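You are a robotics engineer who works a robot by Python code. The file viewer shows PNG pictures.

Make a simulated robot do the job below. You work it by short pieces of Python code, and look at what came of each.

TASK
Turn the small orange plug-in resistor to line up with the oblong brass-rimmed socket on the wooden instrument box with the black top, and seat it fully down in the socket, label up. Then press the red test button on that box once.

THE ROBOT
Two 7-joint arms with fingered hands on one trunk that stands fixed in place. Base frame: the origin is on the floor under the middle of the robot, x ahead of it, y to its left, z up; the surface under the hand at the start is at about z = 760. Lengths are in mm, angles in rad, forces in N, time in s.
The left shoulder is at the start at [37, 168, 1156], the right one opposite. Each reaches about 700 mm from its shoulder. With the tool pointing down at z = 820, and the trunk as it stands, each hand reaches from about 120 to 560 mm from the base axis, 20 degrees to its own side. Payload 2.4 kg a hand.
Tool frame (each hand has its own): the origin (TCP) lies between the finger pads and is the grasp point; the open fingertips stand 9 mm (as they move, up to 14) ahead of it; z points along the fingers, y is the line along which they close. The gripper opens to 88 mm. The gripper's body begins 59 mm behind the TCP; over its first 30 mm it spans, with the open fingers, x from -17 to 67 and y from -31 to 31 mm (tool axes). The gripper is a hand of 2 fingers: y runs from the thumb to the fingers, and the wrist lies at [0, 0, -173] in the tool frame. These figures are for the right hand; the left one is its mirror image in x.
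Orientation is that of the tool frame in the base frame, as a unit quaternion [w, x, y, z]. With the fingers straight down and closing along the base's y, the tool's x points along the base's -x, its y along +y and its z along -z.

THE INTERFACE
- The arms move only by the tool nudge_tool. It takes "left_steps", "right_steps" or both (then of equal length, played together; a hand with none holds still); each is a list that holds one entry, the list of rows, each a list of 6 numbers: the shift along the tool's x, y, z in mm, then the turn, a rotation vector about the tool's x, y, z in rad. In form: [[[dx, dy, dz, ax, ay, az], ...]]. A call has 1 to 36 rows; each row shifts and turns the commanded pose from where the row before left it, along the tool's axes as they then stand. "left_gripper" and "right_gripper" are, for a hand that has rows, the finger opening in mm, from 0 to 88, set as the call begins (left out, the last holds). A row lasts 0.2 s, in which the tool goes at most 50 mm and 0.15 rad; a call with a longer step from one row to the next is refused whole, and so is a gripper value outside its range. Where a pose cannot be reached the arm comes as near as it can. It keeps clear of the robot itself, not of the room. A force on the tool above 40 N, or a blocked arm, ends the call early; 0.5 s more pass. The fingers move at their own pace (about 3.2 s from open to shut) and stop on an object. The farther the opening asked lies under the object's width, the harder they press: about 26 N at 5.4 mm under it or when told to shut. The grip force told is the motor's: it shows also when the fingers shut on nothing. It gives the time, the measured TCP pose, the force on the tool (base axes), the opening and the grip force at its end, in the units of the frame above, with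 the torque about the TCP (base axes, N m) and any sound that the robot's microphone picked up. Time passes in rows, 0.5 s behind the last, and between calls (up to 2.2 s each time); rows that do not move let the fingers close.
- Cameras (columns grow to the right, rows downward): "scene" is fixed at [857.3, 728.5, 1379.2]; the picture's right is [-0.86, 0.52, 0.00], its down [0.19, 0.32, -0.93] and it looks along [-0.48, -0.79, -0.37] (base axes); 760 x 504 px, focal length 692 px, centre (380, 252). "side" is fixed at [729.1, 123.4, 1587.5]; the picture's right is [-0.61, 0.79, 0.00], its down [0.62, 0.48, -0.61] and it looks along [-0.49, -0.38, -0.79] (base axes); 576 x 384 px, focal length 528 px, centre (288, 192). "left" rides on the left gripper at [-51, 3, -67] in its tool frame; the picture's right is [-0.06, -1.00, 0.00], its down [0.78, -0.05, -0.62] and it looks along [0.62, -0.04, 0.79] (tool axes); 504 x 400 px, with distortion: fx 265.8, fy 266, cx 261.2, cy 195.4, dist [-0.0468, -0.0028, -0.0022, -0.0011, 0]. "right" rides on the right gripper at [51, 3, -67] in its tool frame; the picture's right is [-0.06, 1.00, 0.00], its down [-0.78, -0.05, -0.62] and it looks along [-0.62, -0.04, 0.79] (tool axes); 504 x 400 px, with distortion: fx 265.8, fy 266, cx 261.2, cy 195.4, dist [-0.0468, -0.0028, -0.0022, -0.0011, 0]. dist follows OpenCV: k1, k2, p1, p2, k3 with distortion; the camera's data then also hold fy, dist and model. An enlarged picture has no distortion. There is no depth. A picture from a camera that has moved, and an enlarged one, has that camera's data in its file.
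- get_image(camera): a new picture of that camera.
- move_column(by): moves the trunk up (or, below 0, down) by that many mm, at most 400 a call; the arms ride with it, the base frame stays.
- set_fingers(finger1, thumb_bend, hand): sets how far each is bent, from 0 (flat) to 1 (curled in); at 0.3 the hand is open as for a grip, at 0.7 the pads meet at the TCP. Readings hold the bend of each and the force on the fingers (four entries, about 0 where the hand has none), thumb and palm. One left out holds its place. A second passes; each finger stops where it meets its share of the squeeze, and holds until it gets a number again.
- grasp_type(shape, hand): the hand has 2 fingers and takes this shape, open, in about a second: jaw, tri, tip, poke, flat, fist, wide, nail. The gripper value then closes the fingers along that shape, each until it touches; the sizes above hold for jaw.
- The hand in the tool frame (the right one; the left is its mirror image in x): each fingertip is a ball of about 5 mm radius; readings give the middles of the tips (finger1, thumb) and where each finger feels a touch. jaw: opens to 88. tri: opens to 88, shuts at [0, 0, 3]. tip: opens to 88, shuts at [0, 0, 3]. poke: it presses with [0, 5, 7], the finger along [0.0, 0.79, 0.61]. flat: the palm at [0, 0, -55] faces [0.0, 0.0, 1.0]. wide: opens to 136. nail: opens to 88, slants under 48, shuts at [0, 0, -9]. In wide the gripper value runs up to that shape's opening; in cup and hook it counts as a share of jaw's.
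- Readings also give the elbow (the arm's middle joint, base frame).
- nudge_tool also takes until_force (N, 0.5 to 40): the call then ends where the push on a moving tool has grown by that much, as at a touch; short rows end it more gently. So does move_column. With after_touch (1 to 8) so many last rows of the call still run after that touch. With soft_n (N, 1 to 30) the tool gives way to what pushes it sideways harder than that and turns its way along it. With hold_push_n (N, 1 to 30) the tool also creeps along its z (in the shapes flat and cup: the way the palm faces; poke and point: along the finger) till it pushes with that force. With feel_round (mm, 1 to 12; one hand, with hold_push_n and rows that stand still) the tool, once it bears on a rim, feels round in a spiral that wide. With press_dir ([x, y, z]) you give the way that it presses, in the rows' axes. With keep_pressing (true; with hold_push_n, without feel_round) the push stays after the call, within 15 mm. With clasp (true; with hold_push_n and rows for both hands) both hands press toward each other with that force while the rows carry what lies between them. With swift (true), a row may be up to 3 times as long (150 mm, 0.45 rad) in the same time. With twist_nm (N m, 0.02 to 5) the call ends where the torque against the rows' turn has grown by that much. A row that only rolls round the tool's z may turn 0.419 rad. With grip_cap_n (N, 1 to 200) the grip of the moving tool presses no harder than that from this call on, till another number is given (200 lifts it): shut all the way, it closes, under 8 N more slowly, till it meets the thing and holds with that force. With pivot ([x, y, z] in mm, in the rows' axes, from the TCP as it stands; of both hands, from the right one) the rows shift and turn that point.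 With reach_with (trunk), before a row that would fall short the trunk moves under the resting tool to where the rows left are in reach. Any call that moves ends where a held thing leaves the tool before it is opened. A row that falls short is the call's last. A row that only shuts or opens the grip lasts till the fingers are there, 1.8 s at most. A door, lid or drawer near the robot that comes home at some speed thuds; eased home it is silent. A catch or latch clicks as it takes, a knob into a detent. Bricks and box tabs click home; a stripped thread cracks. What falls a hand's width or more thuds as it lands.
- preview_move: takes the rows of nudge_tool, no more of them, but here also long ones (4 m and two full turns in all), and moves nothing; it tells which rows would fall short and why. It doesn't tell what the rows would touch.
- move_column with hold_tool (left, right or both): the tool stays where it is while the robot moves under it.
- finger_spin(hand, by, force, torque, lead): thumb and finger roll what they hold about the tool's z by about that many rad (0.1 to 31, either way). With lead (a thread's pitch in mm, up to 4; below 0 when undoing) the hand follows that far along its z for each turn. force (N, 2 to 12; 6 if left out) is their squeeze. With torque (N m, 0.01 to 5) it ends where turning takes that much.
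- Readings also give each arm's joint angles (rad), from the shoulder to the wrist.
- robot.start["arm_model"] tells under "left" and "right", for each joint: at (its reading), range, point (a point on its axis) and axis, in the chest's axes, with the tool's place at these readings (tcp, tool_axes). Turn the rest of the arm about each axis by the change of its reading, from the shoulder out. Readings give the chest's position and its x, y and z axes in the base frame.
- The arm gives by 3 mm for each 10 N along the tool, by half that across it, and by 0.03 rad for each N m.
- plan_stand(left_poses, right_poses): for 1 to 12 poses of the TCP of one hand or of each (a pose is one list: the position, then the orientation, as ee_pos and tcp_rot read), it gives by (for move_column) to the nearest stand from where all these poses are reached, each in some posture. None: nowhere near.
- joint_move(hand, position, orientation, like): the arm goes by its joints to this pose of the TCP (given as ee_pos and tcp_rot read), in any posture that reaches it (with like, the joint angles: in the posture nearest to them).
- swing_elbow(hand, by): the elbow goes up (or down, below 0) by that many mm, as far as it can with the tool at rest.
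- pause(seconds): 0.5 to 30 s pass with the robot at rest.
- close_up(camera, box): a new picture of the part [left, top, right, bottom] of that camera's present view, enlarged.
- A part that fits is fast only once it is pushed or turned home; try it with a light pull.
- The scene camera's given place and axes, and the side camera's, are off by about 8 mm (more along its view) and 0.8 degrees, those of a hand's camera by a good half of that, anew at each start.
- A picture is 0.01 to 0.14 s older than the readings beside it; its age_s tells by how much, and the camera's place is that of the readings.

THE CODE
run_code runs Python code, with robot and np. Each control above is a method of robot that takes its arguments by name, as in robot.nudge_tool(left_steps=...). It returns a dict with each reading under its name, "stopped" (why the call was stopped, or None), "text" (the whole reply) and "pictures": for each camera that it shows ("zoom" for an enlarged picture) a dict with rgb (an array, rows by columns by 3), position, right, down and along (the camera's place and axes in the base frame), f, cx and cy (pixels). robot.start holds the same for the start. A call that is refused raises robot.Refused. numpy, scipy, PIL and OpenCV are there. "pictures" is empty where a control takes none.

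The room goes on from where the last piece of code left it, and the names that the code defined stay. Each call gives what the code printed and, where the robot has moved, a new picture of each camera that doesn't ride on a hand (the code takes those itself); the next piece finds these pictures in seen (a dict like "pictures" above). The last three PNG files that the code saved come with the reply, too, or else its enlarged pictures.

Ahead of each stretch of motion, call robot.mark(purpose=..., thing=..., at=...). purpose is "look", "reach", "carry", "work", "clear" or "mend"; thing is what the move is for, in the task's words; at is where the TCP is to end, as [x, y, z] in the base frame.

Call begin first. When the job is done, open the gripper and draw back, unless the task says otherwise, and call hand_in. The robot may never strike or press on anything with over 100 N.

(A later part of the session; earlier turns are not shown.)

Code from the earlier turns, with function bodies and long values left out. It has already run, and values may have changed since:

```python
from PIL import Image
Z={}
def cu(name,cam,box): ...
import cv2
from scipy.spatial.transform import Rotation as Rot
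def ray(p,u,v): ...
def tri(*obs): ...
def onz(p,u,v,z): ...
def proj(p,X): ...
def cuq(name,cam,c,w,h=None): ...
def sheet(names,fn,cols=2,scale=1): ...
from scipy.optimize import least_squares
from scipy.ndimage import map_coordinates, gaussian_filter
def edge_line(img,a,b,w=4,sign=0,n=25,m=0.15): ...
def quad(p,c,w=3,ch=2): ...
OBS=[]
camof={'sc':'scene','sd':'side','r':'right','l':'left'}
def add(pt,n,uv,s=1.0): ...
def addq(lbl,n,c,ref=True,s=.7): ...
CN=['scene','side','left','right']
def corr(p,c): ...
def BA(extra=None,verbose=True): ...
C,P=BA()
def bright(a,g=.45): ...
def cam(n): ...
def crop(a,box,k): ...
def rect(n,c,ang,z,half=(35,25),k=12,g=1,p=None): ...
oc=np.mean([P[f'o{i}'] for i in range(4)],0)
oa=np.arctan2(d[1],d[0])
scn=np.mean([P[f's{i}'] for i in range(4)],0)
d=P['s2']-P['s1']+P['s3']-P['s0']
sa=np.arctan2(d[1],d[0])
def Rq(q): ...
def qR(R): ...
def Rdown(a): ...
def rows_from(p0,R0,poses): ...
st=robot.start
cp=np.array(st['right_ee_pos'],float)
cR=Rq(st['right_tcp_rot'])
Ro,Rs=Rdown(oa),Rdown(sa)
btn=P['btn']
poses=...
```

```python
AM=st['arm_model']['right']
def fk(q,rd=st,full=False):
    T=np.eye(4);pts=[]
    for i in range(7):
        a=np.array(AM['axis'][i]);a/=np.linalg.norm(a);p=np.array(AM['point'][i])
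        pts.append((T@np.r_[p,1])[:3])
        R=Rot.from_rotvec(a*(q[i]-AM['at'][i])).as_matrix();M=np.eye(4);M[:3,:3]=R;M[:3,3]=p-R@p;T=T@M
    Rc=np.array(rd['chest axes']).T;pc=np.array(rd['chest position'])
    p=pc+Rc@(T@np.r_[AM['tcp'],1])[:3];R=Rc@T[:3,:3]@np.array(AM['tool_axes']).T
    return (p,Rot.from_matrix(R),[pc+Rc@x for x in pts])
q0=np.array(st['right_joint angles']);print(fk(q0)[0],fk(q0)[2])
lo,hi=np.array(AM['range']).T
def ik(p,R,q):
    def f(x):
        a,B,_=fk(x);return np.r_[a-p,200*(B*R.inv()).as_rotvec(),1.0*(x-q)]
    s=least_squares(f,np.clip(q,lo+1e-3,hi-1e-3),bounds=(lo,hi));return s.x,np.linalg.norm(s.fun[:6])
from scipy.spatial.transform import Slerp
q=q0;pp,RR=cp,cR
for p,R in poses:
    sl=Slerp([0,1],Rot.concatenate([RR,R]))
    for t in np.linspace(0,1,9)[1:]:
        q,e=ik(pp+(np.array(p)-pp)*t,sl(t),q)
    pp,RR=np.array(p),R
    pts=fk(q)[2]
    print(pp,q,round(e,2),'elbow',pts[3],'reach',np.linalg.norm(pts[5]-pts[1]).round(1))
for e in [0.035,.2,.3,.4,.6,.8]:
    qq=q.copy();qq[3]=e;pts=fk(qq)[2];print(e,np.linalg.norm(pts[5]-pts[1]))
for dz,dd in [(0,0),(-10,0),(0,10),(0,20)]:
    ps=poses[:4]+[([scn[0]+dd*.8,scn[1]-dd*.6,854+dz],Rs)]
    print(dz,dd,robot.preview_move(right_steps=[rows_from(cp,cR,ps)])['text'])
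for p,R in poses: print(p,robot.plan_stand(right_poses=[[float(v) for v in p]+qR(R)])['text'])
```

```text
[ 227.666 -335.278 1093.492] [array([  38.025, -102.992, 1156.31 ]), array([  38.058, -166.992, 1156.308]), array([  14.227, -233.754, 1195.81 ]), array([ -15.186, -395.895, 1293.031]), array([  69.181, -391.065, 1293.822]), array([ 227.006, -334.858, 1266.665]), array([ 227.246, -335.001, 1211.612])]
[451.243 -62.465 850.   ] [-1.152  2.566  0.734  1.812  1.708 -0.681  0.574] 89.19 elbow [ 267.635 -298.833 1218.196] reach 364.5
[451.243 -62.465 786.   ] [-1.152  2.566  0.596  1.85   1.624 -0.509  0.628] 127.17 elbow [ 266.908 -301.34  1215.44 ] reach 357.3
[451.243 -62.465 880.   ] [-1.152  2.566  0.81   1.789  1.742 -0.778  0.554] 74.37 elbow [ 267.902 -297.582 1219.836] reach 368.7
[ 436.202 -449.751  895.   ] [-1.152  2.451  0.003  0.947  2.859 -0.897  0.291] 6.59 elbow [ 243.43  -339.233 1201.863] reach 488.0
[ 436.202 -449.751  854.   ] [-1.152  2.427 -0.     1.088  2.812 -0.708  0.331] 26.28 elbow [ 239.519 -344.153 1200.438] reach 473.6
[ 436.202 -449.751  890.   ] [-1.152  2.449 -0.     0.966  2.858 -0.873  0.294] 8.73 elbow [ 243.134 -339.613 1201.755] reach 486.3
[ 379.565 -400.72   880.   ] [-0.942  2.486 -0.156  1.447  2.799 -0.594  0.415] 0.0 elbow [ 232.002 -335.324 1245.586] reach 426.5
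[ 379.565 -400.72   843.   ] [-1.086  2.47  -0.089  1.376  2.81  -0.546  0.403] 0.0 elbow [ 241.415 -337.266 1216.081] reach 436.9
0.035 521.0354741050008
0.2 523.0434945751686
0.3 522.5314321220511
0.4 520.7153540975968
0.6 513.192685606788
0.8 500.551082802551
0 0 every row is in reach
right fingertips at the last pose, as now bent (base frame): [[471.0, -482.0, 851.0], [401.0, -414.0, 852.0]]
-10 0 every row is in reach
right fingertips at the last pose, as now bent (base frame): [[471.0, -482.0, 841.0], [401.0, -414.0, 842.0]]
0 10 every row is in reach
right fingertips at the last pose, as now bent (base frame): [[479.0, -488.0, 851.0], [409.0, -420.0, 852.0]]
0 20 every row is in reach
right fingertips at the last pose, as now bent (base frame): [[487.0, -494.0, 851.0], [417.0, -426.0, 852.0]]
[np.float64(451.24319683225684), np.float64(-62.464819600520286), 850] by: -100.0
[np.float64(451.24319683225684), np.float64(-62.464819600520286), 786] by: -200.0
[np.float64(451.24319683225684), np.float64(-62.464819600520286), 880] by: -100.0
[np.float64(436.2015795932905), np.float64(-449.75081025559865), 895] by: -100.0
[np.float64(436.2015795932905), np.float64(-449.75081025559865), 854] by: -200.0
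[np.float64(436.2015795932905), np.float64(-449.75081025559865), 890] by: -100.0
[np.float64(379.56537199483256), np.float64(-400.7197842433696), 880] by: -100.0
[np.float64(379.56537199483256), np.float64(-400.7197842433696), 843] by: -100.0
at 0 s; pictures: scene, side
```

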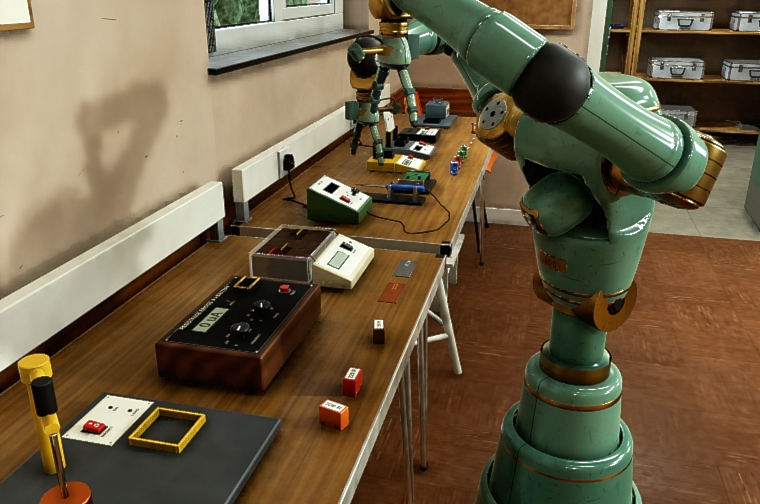

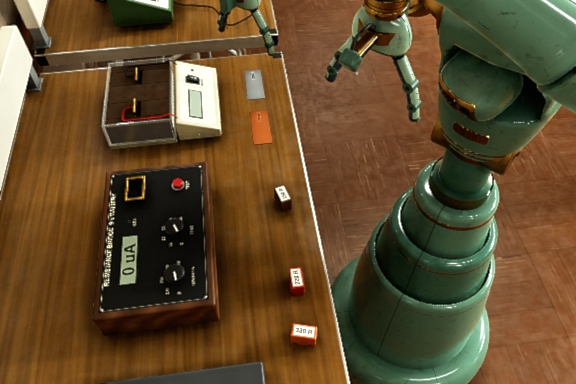

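```python
def bez(ctrl,n,R0,R1,rot=(0,1)):
    ctrl=np.array(ctrl,float);ts=np.linspace(0,1,400)
    def B(t):
        c=ctrl.copy()
        while len(c)>1:c=c[:-1]*(1-t)+c[1:]*t
        return c[0]
    pts=np.array([B(t) for t in ts]);s=np.r_[0,np.cumsum(np.linalg.norm(np.diff(pts,axis=0),axis=1))];s/=max(s[-1],1e-9)
    sl=Slerp([0,1],Rot.concatenate([R0,R1]));out=[]
    for t in np.linspace(0,1,n+1)[1:]:
        e=t*t*(3-2*t);tr=np.clip((t-rot[0])/(rot[1]-rot[0]),0,1);er=tr*tr*(3-2*tr)
        out.append((np.array([np.interp(e,s,pts[:,k]) for k in range(3)]),sl(er)))
    return out
def show(r):
    for k in ['stopped','clock','right_ee_pos','right_tcp_rot','right_force','right_moment','right_opening','right_gripper_force','right_fingertips','right_finger forces','right_joint angles','right_elbow','left_ee_pos','chest position']:
        print(k,r.get(k))
    R=Rq(r['right_tcp_rot']).as_matrix();print('yaw',np.degrees(np.arctan2(R[1,0],R[0,0])).round(2),'z',R[:,2])
def go(path,**kw):
    global cp,cR,last
    last=robot.nudge_tool(right_steps=[rows_from(cp,cR,path)],**kw)
    cp,cR=np.array(path[-1][0],float),path[-1][1]
    return last
tgt=np.array([oc[0],oc[1],830.])
path=bez([cp,cp+(tgt-cp)*.45-[0,0,20],tgt+[0,0,55],tgt],18,cR,Ro,(0,.9))
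pv=robot.preview_move(right_steps=[rows_from(cp,cR,path+poses[1:])])['text'];print(pv)
print(np.array([p for p,_ in path]))
if pv.startswith('every row'):
    robot.mark(purpose='reach',thing='orange plug-in resistor',at=[float(oc[0]),float(oc[1]),787.])
    r=go(path,right_gripper=44);print(r['text']);print(r['pictures'].keys())
    p=robot.get_image(camera='right')['pictures']['right'];Z['r_pre']=p;rd_pre=r
    Image.fromarray(p['rgb']).resize((1008,800),Image.LANCZOS).save('a.png')
```

```text
every row is in reach
right fingertips at the last pose, as now bent (base frame): [[414.0, -433.0, 840.0], [344.0, -365.0, 840.0]]
[[ 231.186 -335.857 1089.011]
 [ 236.593 -329.139 1081.715]
 [ 245.179 -318.472 1070.488]
 [ 256.617 -304.262 1056.15 ]
 [ 270.563 -286.936 1039.504]
 [ 286.635 -266.968 1021.289]
 [ 304.403 -244.894 1002.153]
 [ 323.387 -221.309  982.632]
 [ 343.066 -196.86   963.148]
 [ 362.879 -172.245  944.013]
 [ 382.235 -148.199  925.44 ]
 [ 400.509 -125.496  907.557]
 [ 417.041 -104.956  890.425]
 [ 431.118  -87.468  874.069]
 [ 441.935  -74.029  858.582]
 [ 448.631  -65.71   844.517]
 [ 451.037  -62.721  833.951]
 [ 451.243  -62.465  830.   ]]
clock: 5.8
left_ee_pos: [354.3, -55.1, 1221.6]
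left_tcp_rot: [-0.001, 0.001, 1.0, 0.001]
left_force: [-0.5, -0.1, 0.5]
left_moment: [0.02, 0.0, -0.02]
left_opening: 87.7
left_gripper_force: 0.0
left_shape: jaw
left_bend: [0.3, 0.3]
left_finger forces: [0.1, 0.0, 0.0, 0.0, 0.0, 0.0]
left_fingertips: [[-0.2, 49.0, 2.9], [0.1, -50.5, 2.1]]
left_joint angles: [2.094, 0.061, -1.25, 1.264, -1.208, 2.011, -0.209]
left_elbow: [276.5, 155.6, 1281.8]
right_ee_pos: [449.9, -61.8, 829.2]
right_tcp_rot: [0.003, 0.506, 0.862, -0.001]
right_force: [0.0, -0.8, 1.2]
right_moment: [0.02, 0.01, 0.01]
right_opening: 44.2
right_gripper_force: 0.0
right_shape: jaw
right_bend: [0.5, 0.49]
right_finger forces: [0.0, 0.0, 0.0, 0.0, 0.0, 0.0]
right_fingertips: [[0.1, 27.0, 2.5], [-0.4, -27.8, 2.8]]
right_joint angles: [1.145, 0.361, -1.333, 1.293, 1.105, -1.491, 0.387]
right_elbow: [271.2, -236.3, 1034.8]
right joints allow a turn about the tool's z of: [3.491, -3.316]
trunk travel left (down, up): [-386.0, 464.0]
chest position: [21.3, -0.7, 1156.0]
chest axes: [[0.9973, 0.0, -0.0737], [0.0, 1.0, 0.0005], [0.0737, -0.0005, 0.9973]]
dict_keys([])
at 6 s; pictures: scene, side, a.png
```

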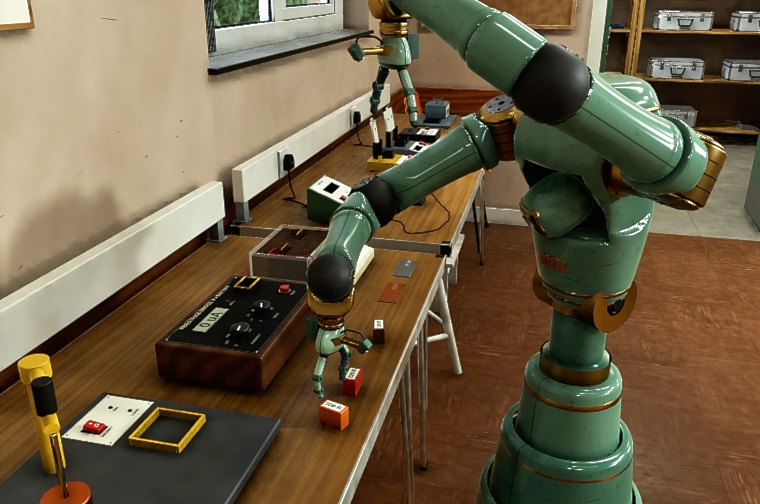

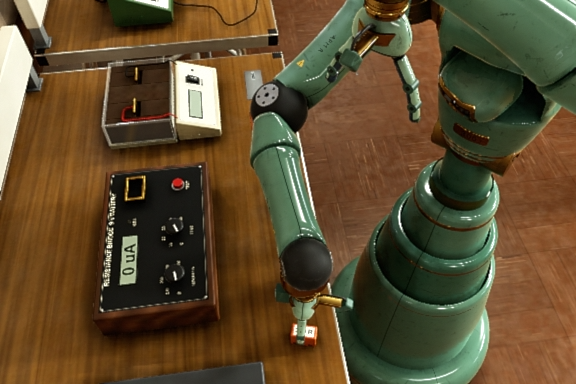

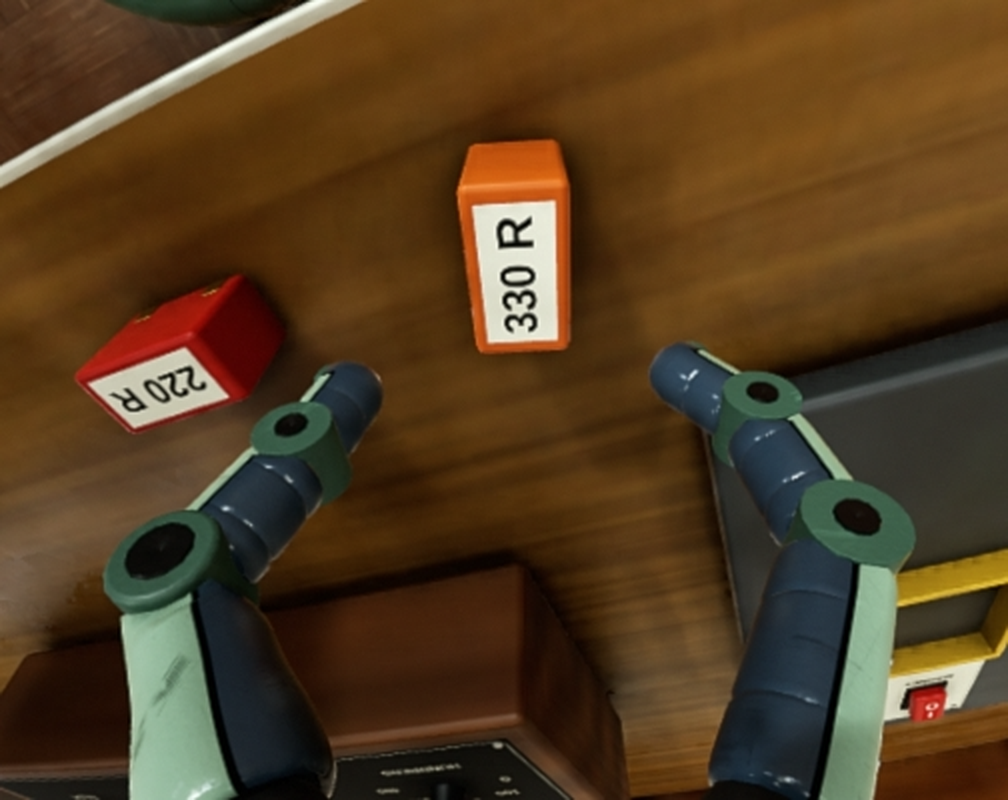

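```python
cuq('r_o1','right',(257,125),150)
cuq('r_b1','right',(90,178),126)
cuq('r_t1','right',(257,195),250)
cuq('sc_h1','scene',(335,392),126)
sheet(['r_o1','r_b1','r_t1'],'a.png')
Image.fromarray(Z['sc_h1']['rgb']).save('b.png')
for n,l in [('r_o1','o'),('r_b1','b')]:print([proj(cam(n),P[f'{l}{i}']) for i in range(4)])
def tips(r):return np.array(r['right_ee_pos'])+Rq(r['right_tcp_rot']).apply(np.array(r['right_fingertips']))
for n in ['r_t1','sc_h1']:print(n,[proj(cam(n),t) for t in tips(rd_pre)])
```

```text
[array([231.859, 351.59 ]), array([209.706, 128.245]), array([343.732, 120.529]), array([344.718, 346.165])]
[array([386.738, 274.488]), array([197.76 , 334.143]), array([104.793, 248.928]), array([303.626, 180.359])]
r_t1 [array([436.799, 173.029]), array([101.692, 191.907])]
sc_h1 [array([314.031, 263.14 ]), array([434.215, 159.886])]
at 6 s; pictures: a.png, b.png
```

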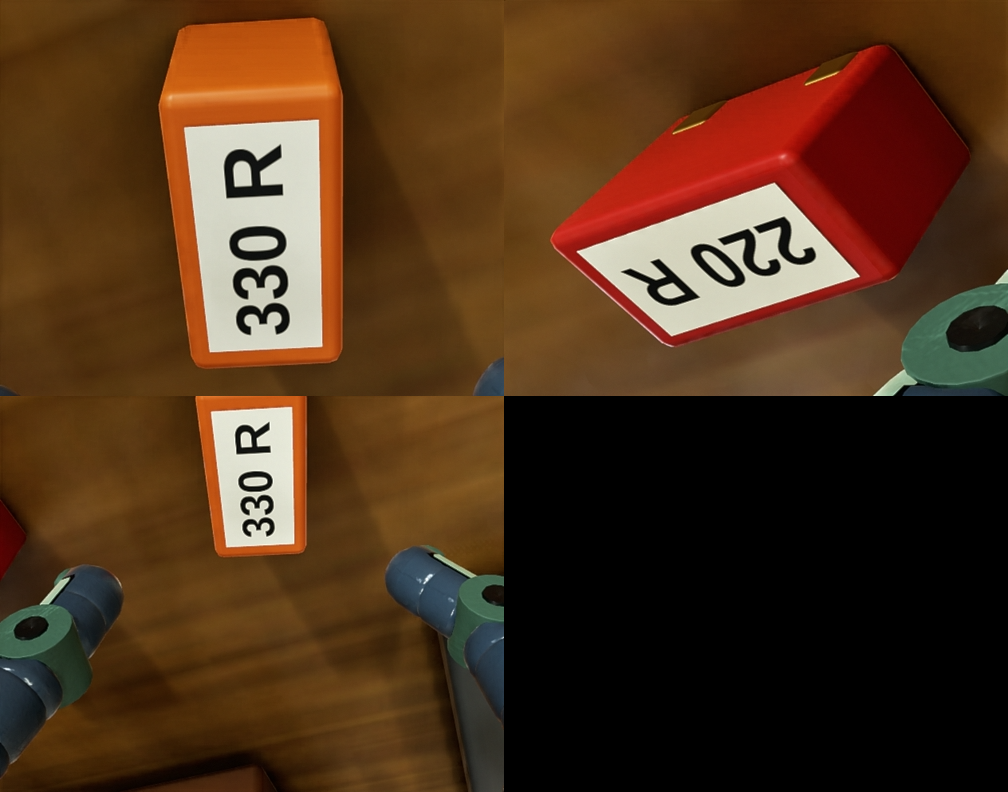

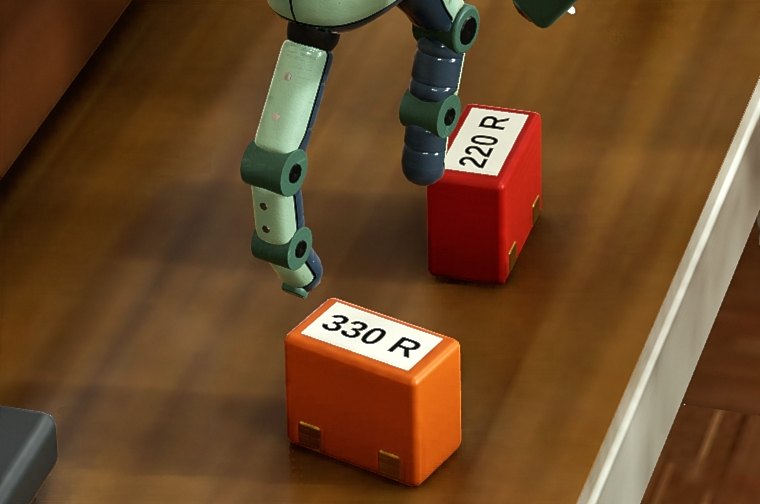

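```python
addq('o','r_o1',[(209,352),(184,127),(319,120),(322,347)])
addq('b','r_b1',[(357,277),(168,336),(73,250),(271,183)])
KN=[] # picture, cam, posekey, X(base), u,v,sigma
t=tips(rd_pre)
KN+=[('r_t1','right','pre',t[0],416,181,3),('r_t1','right','pre',t[1],92,200,3),('sc_h1','scene','pre',t[0],301,270,3),('sc_h1','scene','pre',t[1],423.5,165,2)]
RD={'start':st,'pre':rd_pre}
posekey={'r_box':'start','r_res':'start','r_150':'start','r_o1':'pre','r_b1':'pre','r_t1':'pre'}
def pert(X,key,D):
    o=np.array(RD[key]['right_ee_pos']);return o+D[key][:3]+Rot.from_rotvec(D[key][3:]).apply(X-o)
def cam2(n,C,D):
    q=corr(Z[n],C[camof[n.split('_')[0]]])
    k=posekey.get(n)
    if k in D:
        R=Rot.from_rotvec(D[k][3:]);q['position']=pert(q['position'],k,D)
        for a in ['right','down','along']:q[a]=R.apply(q[a])
    return q
def BA2(extra=None,only=None):
    pts=sorted({o[0] for o in OBS});keys=list(RD)
    X0=[P[k] if k in P else tri(*[(Z[o[1]],o[3],o[4]) for o in OBS if o[0]==k])[0] for k in pts]
    sig={'scene':[5,5,8,.009,.009,.009],'side':[5,5,8,.009,.009,.009],'left':[3,3,4,.005,.005,.005],'right':[3,3,4,.005,.005,.005]}
    n0=24+6*len(keys)
    def unpack(x):return {c:x[6*i:6*i+6] for i,c in enumerate(CN)},{k:x[24+6*i:30+6*i] for i,k in enumerate(keys)},{k:x[n0+3*i:n0+3+3*i] for i,k in enumerate(pts)}
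    def f(x):
        C,D,P=unpack(x);r=[];cache={}
        def cc(n):
            if n not in cache:cache[n]=cam2(n,C,D)
            return cache[n]
        for k,n,c,u,v,s in OBS:r+=list((proj(cc(n),P[k])-[u,v])/s)
        for n,c,k,X,u,v,s in KN:r+=list((proj(cc(n),pert(X,k,D))-[u,v])/s)
        for c in CN:r+=list(C[c]/sig[c])
        for k in keys:r+=list(D[k]/[.7,.7,.7,.003,.003,.003])
        for g in (['a','b','o'],['s']):
            zs=np.array([P[f'{l}{i}'][2] for l in g for i in range(4)]);r+=list((zs-zs.mean())/.3)
        r.append((P['w0'][2]-P['w1'][2])/.3)
        if extra:r+=list(extra(C,P))
        return np.array(r)
    s=least_squares(f,np.r_[np.zeros(n0),np.ravel(X0)],x_scale='jac')
    C_,D_,P_=unpack(s.x);cov=np.linalg.inv(s.jac.T@s.jac);sC,sD,sP=unpack(np.sqrt(np.diag(cov)))
    print('cost',s.cost,len(s.fun),np.abs(s.fun).max(),'known',s.fun[2*len(OBS):2*len(OBS)+2*len(KN)])
    for c in CN:print(c,C_[c][:3],np.degrees(C_[c][3:]))
    for k in keys:print(k,D_[k][:3],np.degrees(D_[k][3:]))
    for k in pts:
        if k[0] in 'osw' or k=='btn':print(k,P_[k],sP[k])
    return C_,D_,P_
C,D,P=BA2()
def cam(n):return cam2(n,C,D)
def upd():
    global oc,oa,scn,sa,btn
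    oc=np.mean([P[f'o{i}'] for i in range(4)],0);d=P['o1']-P['o0']+P['o2']-P['o3'];oa=np.arctan2(d[1],d[0])
    scn=np.mean([P[f's{i}'] for i in range(4)],0);d=P['s2']-P['s1']+P['s3']-P['s0'];sa=np.arctan2(d[1],d[0]);btn=P['btn']
    print(oc,np.degrees(oa),scn,np.degrees(sa),btn)
upd()
print('resistor in tool', Rq(rd_pre['right_tcp_rot']).inv().apply(oc-pert(np.array(rd_pre['right_ee_pos']),'pre',D)))
g=robot.get_image(camera='right');print(g['text'])
print(Z['r_pre']['position'],Z['r_o1']['position'],g['pictures']['right']['position'])
```

```text
o r_o1 0.5
b r_b1 1.5
cost 12.296410731187777 205 1.2828716881783688 known [ 0.468  0.068 -0.138 -0.141  0.582 -0.357 -0.125  0.256]
scene [ 5.804 -5.989  2.109] [ 0.439  0.111 -0.405]
side [ 0.601 -0.477  2.448] [-0.378  0.074  0.381]
left [-3.849  0.181 -2.955] [ 0.058 -0.265  0.159]
right [ 0.507 -2.089  0.707] [-0.036  0.111  0.122]
start [ 0.146 -0.031 -0.042] [ 0.02  -0.016 -0.037]
pre [-0.031 -0.188 -0.13 ] [-0.003 -0.02   0.021]
btn [ 377.444 -397.868  840.872] [0.994 0.917 1.038]
o0 [449.954 -78.094 792.771] [0.699 0.727 0.848]
o1 [434.569 -49.965 792.882] [0.704 0.742 0.855]
o2 [448.652 -42.276 792.818] [0.711 0.752 0.85 ]
o3 [464.051 -70.402 792.743] [0.709 0.736 0.846]
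s0 [ 427.888 -477.081  844.308] [1.205 1.037 1.03 ]
s1 [ 404.057 -453.163  844.37 ] [1.148 0.99  1.021]
s2 [ 439.818 -416.769  844.511] [1.11  0.957 1.018]
s3 [ 463.962 -440.329  844.424] [1.167 1.006 1.028]
w0 [ 433.905 -510.252  831.438] [1.241 1.064 1.088]
w1 [ 320.865 -397.885  831.45 ] [1.046 1.019 1.092]
[449.306 -60.184 792.803] 118.68780242528668 [ 433.931 -446.835  844.403] 45.518303206918546 [ 377.444 -397.868  840.872]
resistor in tool [ 2.073  0.34  36.255]
taken
[427.6 -14.7 897.6] [427.6 -14.7 897.6] [427.6 -14.7 897.6]
at 6 s; pictures: none, as the robot has not moved
```

```python
def rectv(p,c,u,half=(30,25),k=12,g=1):
    u=np.array(u);v=np.array([0,0,1.])
    a=np.arange(-half[0]*k,half[0]*k)/k;b=-np.arange(-half[1]*k,half[1]*k)/k
    A,B=np.meshgrid(a,b);X=np.array(c)+A[...,None]*u+B[...,None]*v-p['position']
    zz=X@p['along'];U=p['cx']+p['f']*(X@p['right'])/zz-.5;V=p['cy']+p['f']*(X@p['down'])/zz-.5
    im=cv2.remap(bright(p['rgb'],g),U.astype(np.float32),V.astype(np.float32),cv2.INTER_CUBIC)
    for t in range(-half[0],half[0],5):
        for s in range(-half[1],half[1],5):
            cv2.circle(im,((t+half[0])*k,(s+half[1])*k),1 if (t or s) else 3,(0,255,255),-1)
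    return im
uo=np.array([np.cos(oa),np.sin(oa),0]);vo=np.array([-uo[1],uo[0],0]);us=np.array([np.cos(sa),np.sin(sa),0]);vs=np.array([-us[1],us[0],0])
sheet([rectv(cam('sc_h1'),oc-11*vo-[0,0,15],uo,k=10,g=.7),rectv(cam('sc_box'),scn+26*us,vs,k=10,g=.5)],'a.png')
```

```text
at 6 s; pictures: a.png
```

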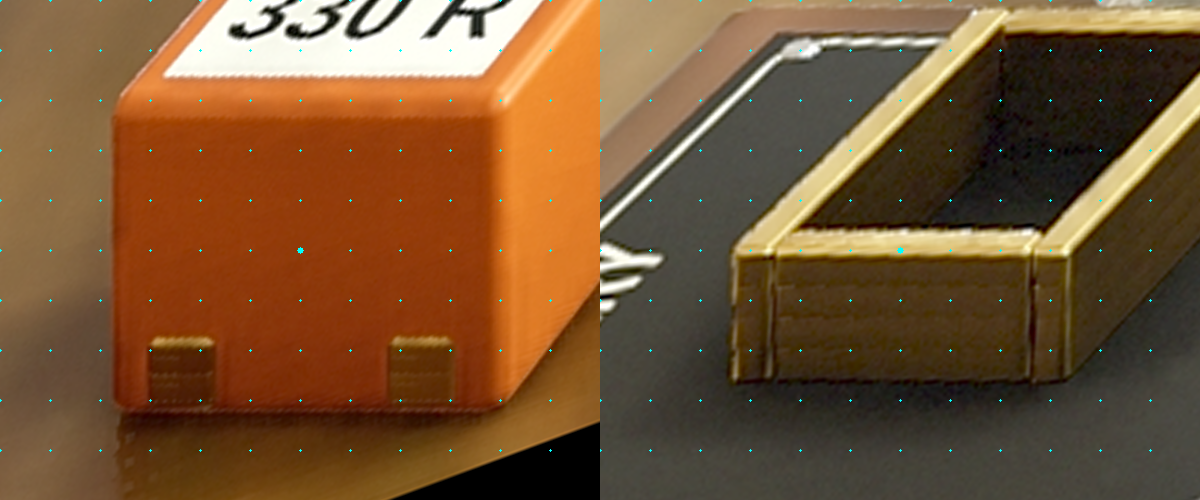

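```python
def sync(r):
    global cp,cR
    cp=np.array(r['right_ee_pos'],float);cR=Rq(r['right_tcp_rot'])
sync(rd_pre)
Ro=Rdown(oa)
tgt=np.array([oc[0],oc[1],787.])+Ro.apply([0,.4,0])
robot.mark(purpose='reach',thing='orange plug-in resistor',at=[float(v) for v in tgt])
r=go(bez([cp,tgt+[0,0,25],tgt],6,cR,Ro,(0,.7)),right_gripper=36);show(r)
if r['stopped'] is None and np.linalg.norm(np.array(r['right_ee_pos'])-tgt)<2 and np.linalg.norm(r['right_force'])<4:
    r=go([(cp,cR)],right_gripper=10,grip_cap_n=18);show(r)
rd_g=r
cuq('r_o2','right',(257,200),200);cuq('sc_h2','scene',(335,400),126)
Image.fromarray(Z['r_o2']['rgb']).save('a.png');Image.fromarray(Z['sc_h2']['rgb']).save('b.png')
```

```text
stopped None
clock 7.5
right_ee_pos [449.7, -58.0, 788.4]
right_tcp_rot [-0.002, 0.51, 0.86, -0.001]
right_force [-0.3, 0.3, -0.2]
right_moment [0.02, 0.0, 0.0]
right_opening 35.4
right_gripper_force 0.1
right_fingertips [[0.7, 22.0, 3.3], [-1.0, -24.3, 2.5]]
right_finger forces [0.2, 0.1, 0.0, 0.0, 0.0, 0.1]
right_joint angles [1.084, 0.302, -1.349, 1.157, 1.068, -1.398, 0.34]
right_elbow [268.7, -222.3, 1019.1]
left_ee_pos [354.3, -55.0, 1221.6]
chest position [21.3, -0.6, 1156.0]
yaw 118.66 z [-0.004  0.    -1.   ]
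at 7 s; pictures: scene, side, a.png, b.png
```

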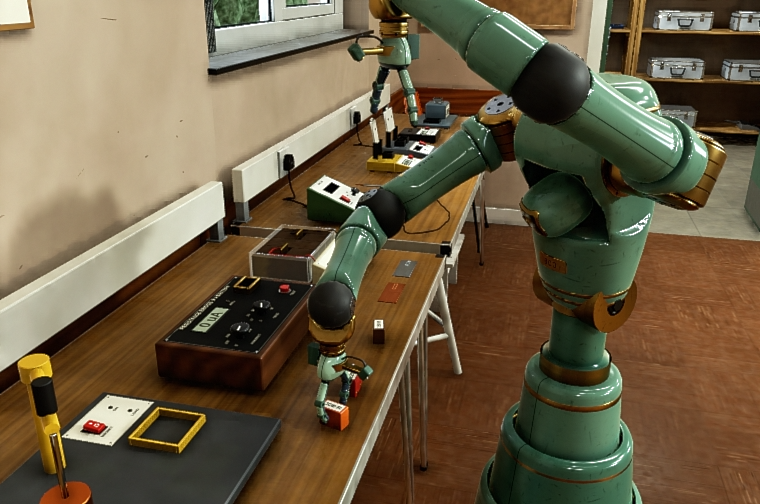

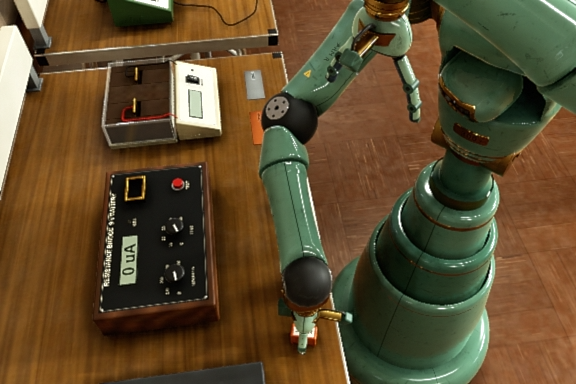

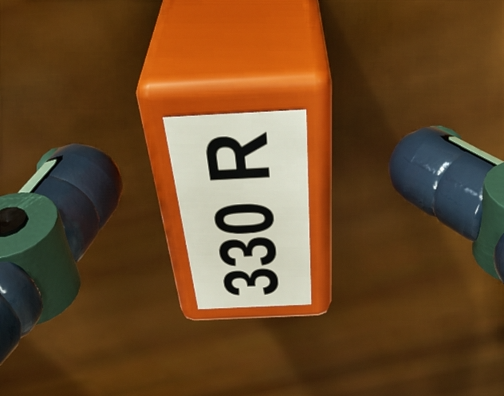

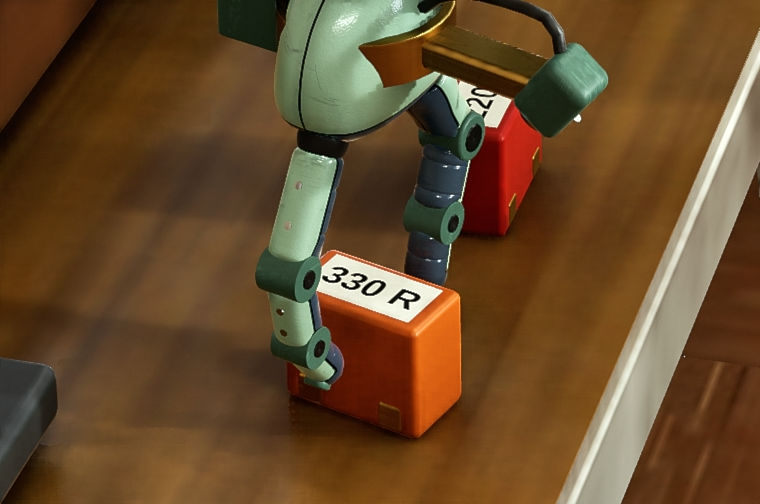

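```python
LW=np.mean([np.linalg.norm(P[f'{l}1']-P[f'{l}0']) for l in 'abo']);LH=np.mean([np.linalg.norm(P[f'{l}3']-P[f'{l}0']) for l in 'abo']);print(LW,LH)
LM=np.array([[-16,8,0],[16,8,0],[16,-8,0],[-16,-8,0.]])*[LW/32,LH/16,1]
def label_pose(obs,x0):
    def f(x):
        X=x[:3]+Rot.from_euler('xyz',x[3:]).apply(LM)
        return np.concatenate([(proj(p,X[i])-q[i]) for p,q in obs for i in range(4) if q[i] is not None])
    s=least_squares(f,x0);return s.x,np.abs(s.fun).max()
q=quad(Z['r_o2'],[(198,309),(162,117),(307,109),(310,303)])
x,e=label_pose([(cam('r_o2'),q)],np.r_[oc,0,0,oa]);print(x[:3],np.degrees(x[3:]),e)
sync(rd_g);cR=Ro
tgt=np.array([oc[0],oc[1],787.4])+Ro.apply([0,.6,0])
r=go([(tgt,Ro)]+[(tgt,Ro)]*5,right_gripper=10,grip_cap_n=18);show(r)
rd_g=r
cuq('r_o3','right',(257,200),200);cuq('sc_h3','scene',(335,400),126)
Image.fromarray(Z['r_o3']['rgb']).save('a.png');Image.fromarray(Z['sc_h3']['rgb']).save('b.png')
```

```text
32.09307664427961 16.090037917849617
[448.873 -59.894 792.15 ] [ -0.016  -0.003 118.731] 0.08177903398819808
stopped None
clock 8.8
right_ee_pos [450.6, -60.7, 786.7]
right_tcp_rot [-0.002, 0.51, 0.86, -0.001]
right_force [-0.1, 0.3, 0.0]
right_moment [-0.01, 0.0, -0.01]
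right_opening 18.8
right_gripper_force 18.0
right_fingertips [[0.0, 13.5, 2.5], [0.2, -13.0, 2.1]]
right_finger forces [16.9, 0.1, 0.0, 0.1, 16.9, 0.0]
right_joint angles [1.082, 0.307, -1.349, 1.157, 1.068, -1.395, 0.335]
right_elbow [264.9, -222.1, 1020.8]
left_ee_pos [354.3, -55.0, 1221.6]
chest position [21.3, -0.7, 1156.0]
yaw 118.66 z [-0.004  0.    -1.   ]
at 9 s; pictures: scene, side, a.png, b.png
```

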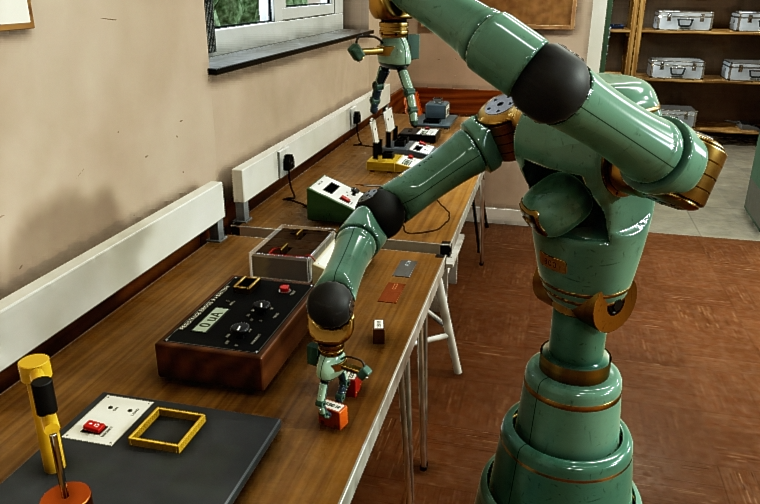

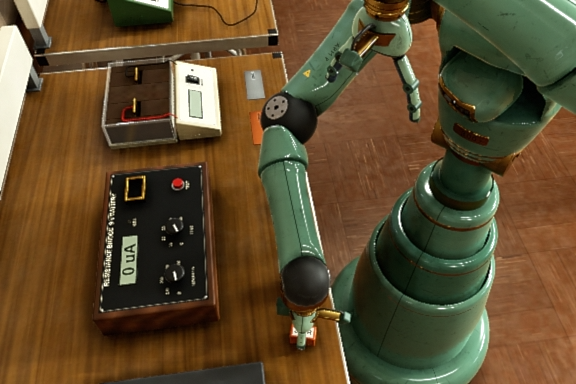

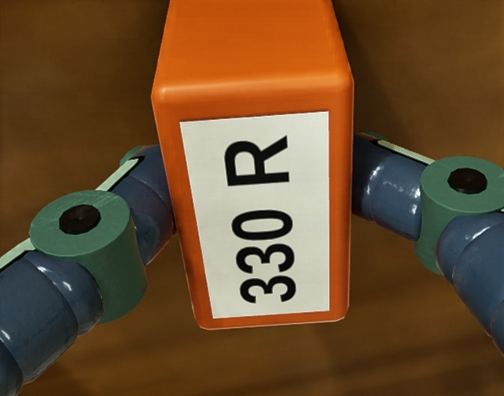

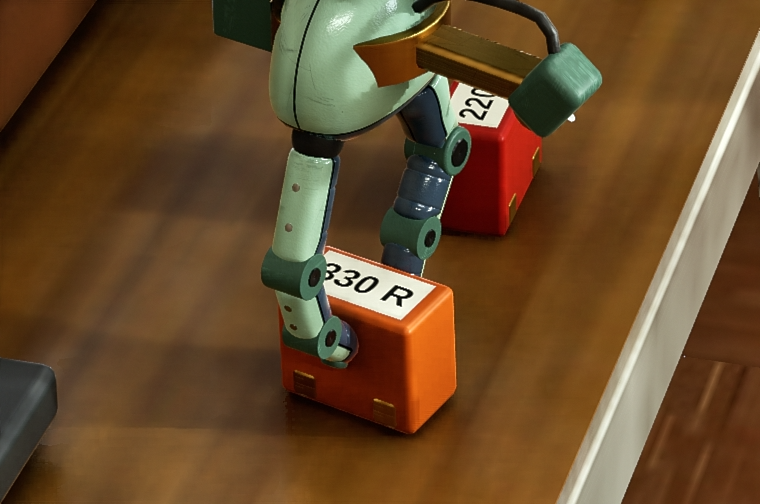

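```python
q=quad(Z['r_o3'],[(213,318),(179,122),(329,111),(329,310)])
x,e=label_pose([(cam('r_o3'),q)],np.r_[oc,0,0,oa]);print(x[:3],np.degrees(x[3:]),e)
def inhand(x,r):
    R=Rq(r['right_tcp_rot']);return R.inv().apply(x[:3]-r['right_ee_pos']),R.inv()*Rot.from_euler('xyz',x[3:])
hp,hR=inhand(x,rd_g);print(hp,np.degrees((hR*Rot.from_euler('x',np.pi)).as_rotvec()))
q_o3=q
Rs=Rot.from_euler('z',sa)*hR.inv()
tgt=np.array([scn[0],scn[1],scn[2]+32+18])-Rs.apply(hp);print(tgt,Rs.as_matrix())
sync(rd_g)
path=bez([cp,cp+[0,0,110],cp+[0,-20,170],tgt+[0,110,45],tgt+[0,0,45],tgt],20,cR,Rs,(.12,.92))
pv=robot.preview_move(right_steps=[rows_from(cp,cR,path+[(tgt-[0,0,38],Rs)])])['text'];print(pv)
print(np.array([p for p,_ in path]))
tilt=np.degrees(np.arccos(-Rs.as_matrix()[2,2]));print('tilt',tilt)
if pv.startswith('every row') and tilt<5 and e<1:
    robot.mark(purpose='carry',thing='orange plug-in resistor',at=[float(tgt[0]),float(tgt[1]),float(tgt[2]-31)])
    r=go(path);show(r);rd_h=r
    p=robot.get_image(camera='right')['pictures']['right'];Z['r_hov']=p
    Image.fromarray(p['rgb']).resize((1008,800),Image.LANCZOS).save('a.png')
    cuq('sc_h4','scene',(250,265),126);Image.fromarray(Z['sc_h4']['rgb']).save('b.png')
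```

```text
[449.687 -62.366 792.799] [  1.776  -0.144 118.886] 0.057266797611816855
[-1.009 -1.623 -6.096] [ 1.561  0.002 -0.225]
[ 435.913 -447.376  888.354] [[ 0.703  0.71   0.019]
 [ 0.711 -0.703 -0.019]
 [ 0.     0.027 -1.   ]]
every row is in reach
right fingertips at the last pose, as now bent (base frame): [[444.0, -457.0, 847.0], [425.0, -438.0, 847.0]]
[[ 450.6    -60.709  790.234]
 [ 450.598  -60.864  800.346]
 [ 450.575  -61.713  816.284]
 [ 450.468  -64.728  837.133]
 [ 450.129  -72.94   861.169]
 [ 449.367  -90.025  884.567]
 [ 448.172 -116.092  902.974]
 [ 446.716 -147.852  915.551]
 [ 445.15  -182.585  923.579]
 [ 443.567 -218.667  928.306]
 [ 442.033 -254.993  930.573]
 [ 440.597 -290.663  930.925]
 [ 439.301 -324.854  929.701]
 [ 438.181 -356.773  927.092]
 [ 437.267 -385.608  923.142]
 [ 436.583 -410.471  917.721]
 [ 436.143 -430.217  910.445]
 [ 435.946 -442.905  900.955]
 [ 435.913 -447.086  891.872]
 [ 435.913 -447.376  888.354]]
tilt 1.5614924154834657
stopped None
clock 13.9
right_ee_pos [433.7, -449.0, 886.5]
right_tcp_rot [0.011, 0.922, 0.386, 0.006]
right_force [0.2, 0.1, 0.3]
right_moment [-0.01, -0.01, 0.0]
right_opening 18.7
right_gripper_force 17.5
right_fingertips [[0.0, 13.5, 2.5], [0.2, -13.0, 2.1]]
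right_finger forces [17.0, 0.0, 0.0, 0.0, 17.0, 0.0]
right_joint angles [1.093, 1.019, -0.963, 0.97, 1.257, -1.494, 0.653]
right_elbow [183.6, -385.1, 1084.3]
left_ee_pos [354.3, -55.7, 1221.6]
chest position [21.4, -2.7, 1156.9]
yaw 45.44 z [ 0.02  -0.016 -1.   ]
at 14 s; pictures: scene, side, a.png, b.png
```

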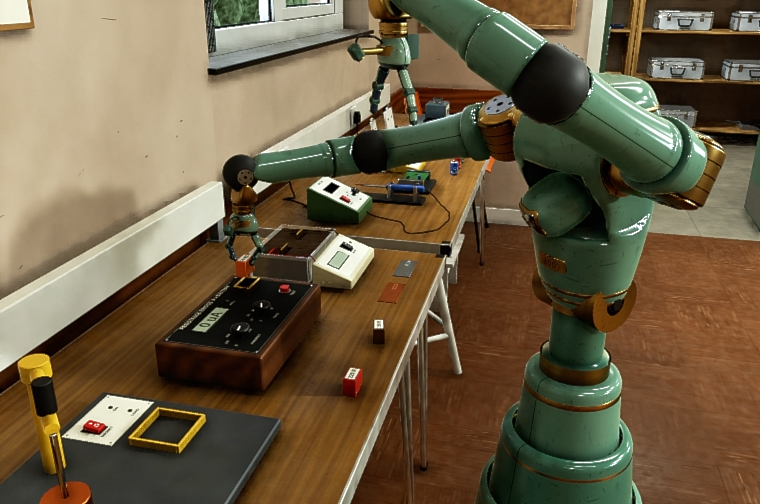

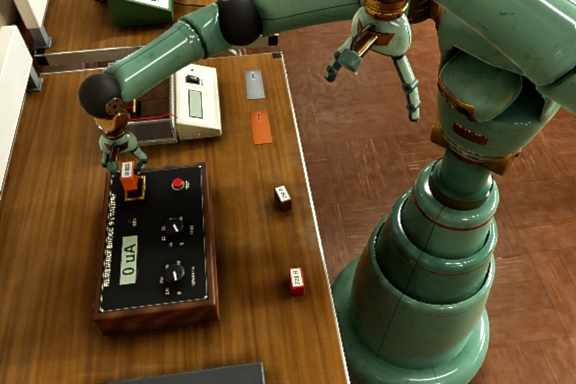

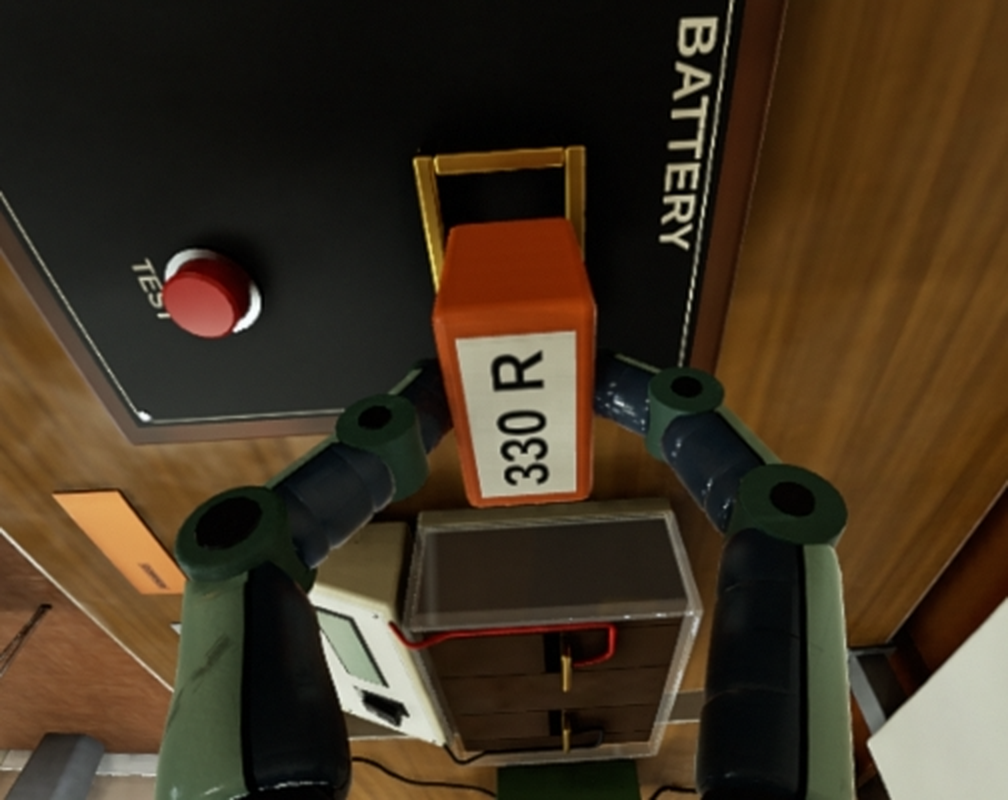

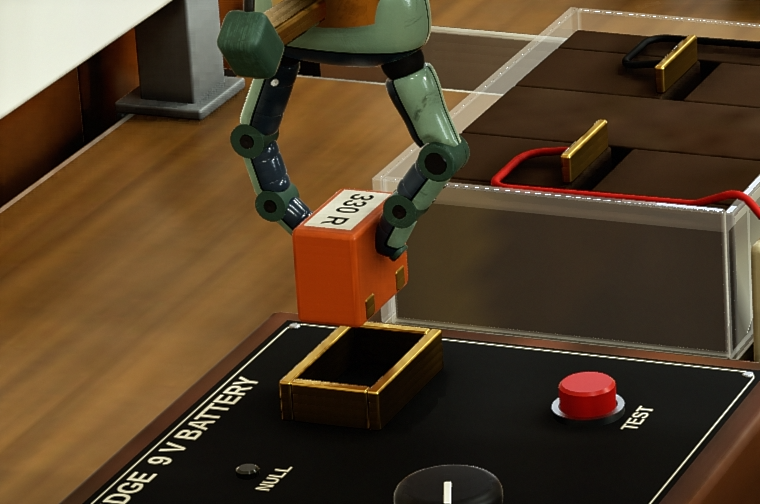

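```python
cuq('r_o4','right',(257,200),200);cuq('r_s4','right',(252,110),126);cuq('r_b4','right',(95,170),126);cuq('sd_h4','side',(135,180),96)
q=quad(Z['r_o4'],q_o3-.5);print(q-q_o3)
x4,e=label_pose([(cam('r_o4'),q)],np.r_[scn+[0,0,50],0,0,sa]);print(x4[:3],np.degrees(x4[3:]),e)
hp,hR=inhand(x4,rd_h);print(hp,np.degrees((hR*Rot.from_euler('x',np.pi)).as_rotvec()))
def overlay(n,x=None,k=2,g=.7):
    p=cam(n);im=cv2.resize(bright(p['rgb'],g),None,fx=k,fy=k,interpolation=cv2.INTER_CUBIC)
    us=np.array([np.cos(sa),np.sin(sa),0]);vs=np.array([-us[1],us[0],0])
    def poly(X,col):cv2.polylines(im,[np.int32([(proj(p,a)*k-.5)*16 for a in X])],True,col,1,cv2.LINE_AA,4)
    sq=[(-1,-1),(1,-1),(1,1),(-1,1)]
    for a,b in [(22,13),(26,17)]:poly([scn+i*a*us+j*b*vs for i,j in sq],(0,255,255))
    poly([btn+9*np.array([np.cos(t),np.sin(t),0]) for t in np.linspace(0,6.28,30)],(0,255,0))
    if x is not None:
        R=Rot.from_euler('xyz',x[3:]);poly(x[:3]+R.apply(LM),(0,0,255))
        for z in [0,-32]:poly(x[:3]+R.apply([[20*i,11*j,z] for i,j in sq]),(0,255,0))
    return im
sheet([overlay('r_s4',x4),overlay('r_b4',x4)],'a.png')
sheet([overlay('sc_h4',x4,3)[500:1350,700:1450],overlay('sd_h4',x4,3)[150:1000,500:1250]],'b.png')
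```

```text
[[-0.502 -0.053]
 [-0.742  0.098]
 [-0.615  0.055]
 [-0.798  0.006]]
[ 431.566 -449.489  893.632] [ 0.22 -0.19 45.58] 0.19907963146317798
[-1.827 -0.999 -7.164] [ 1.65   0.044 -0.144]
at 14 s; pictures: b.png
```

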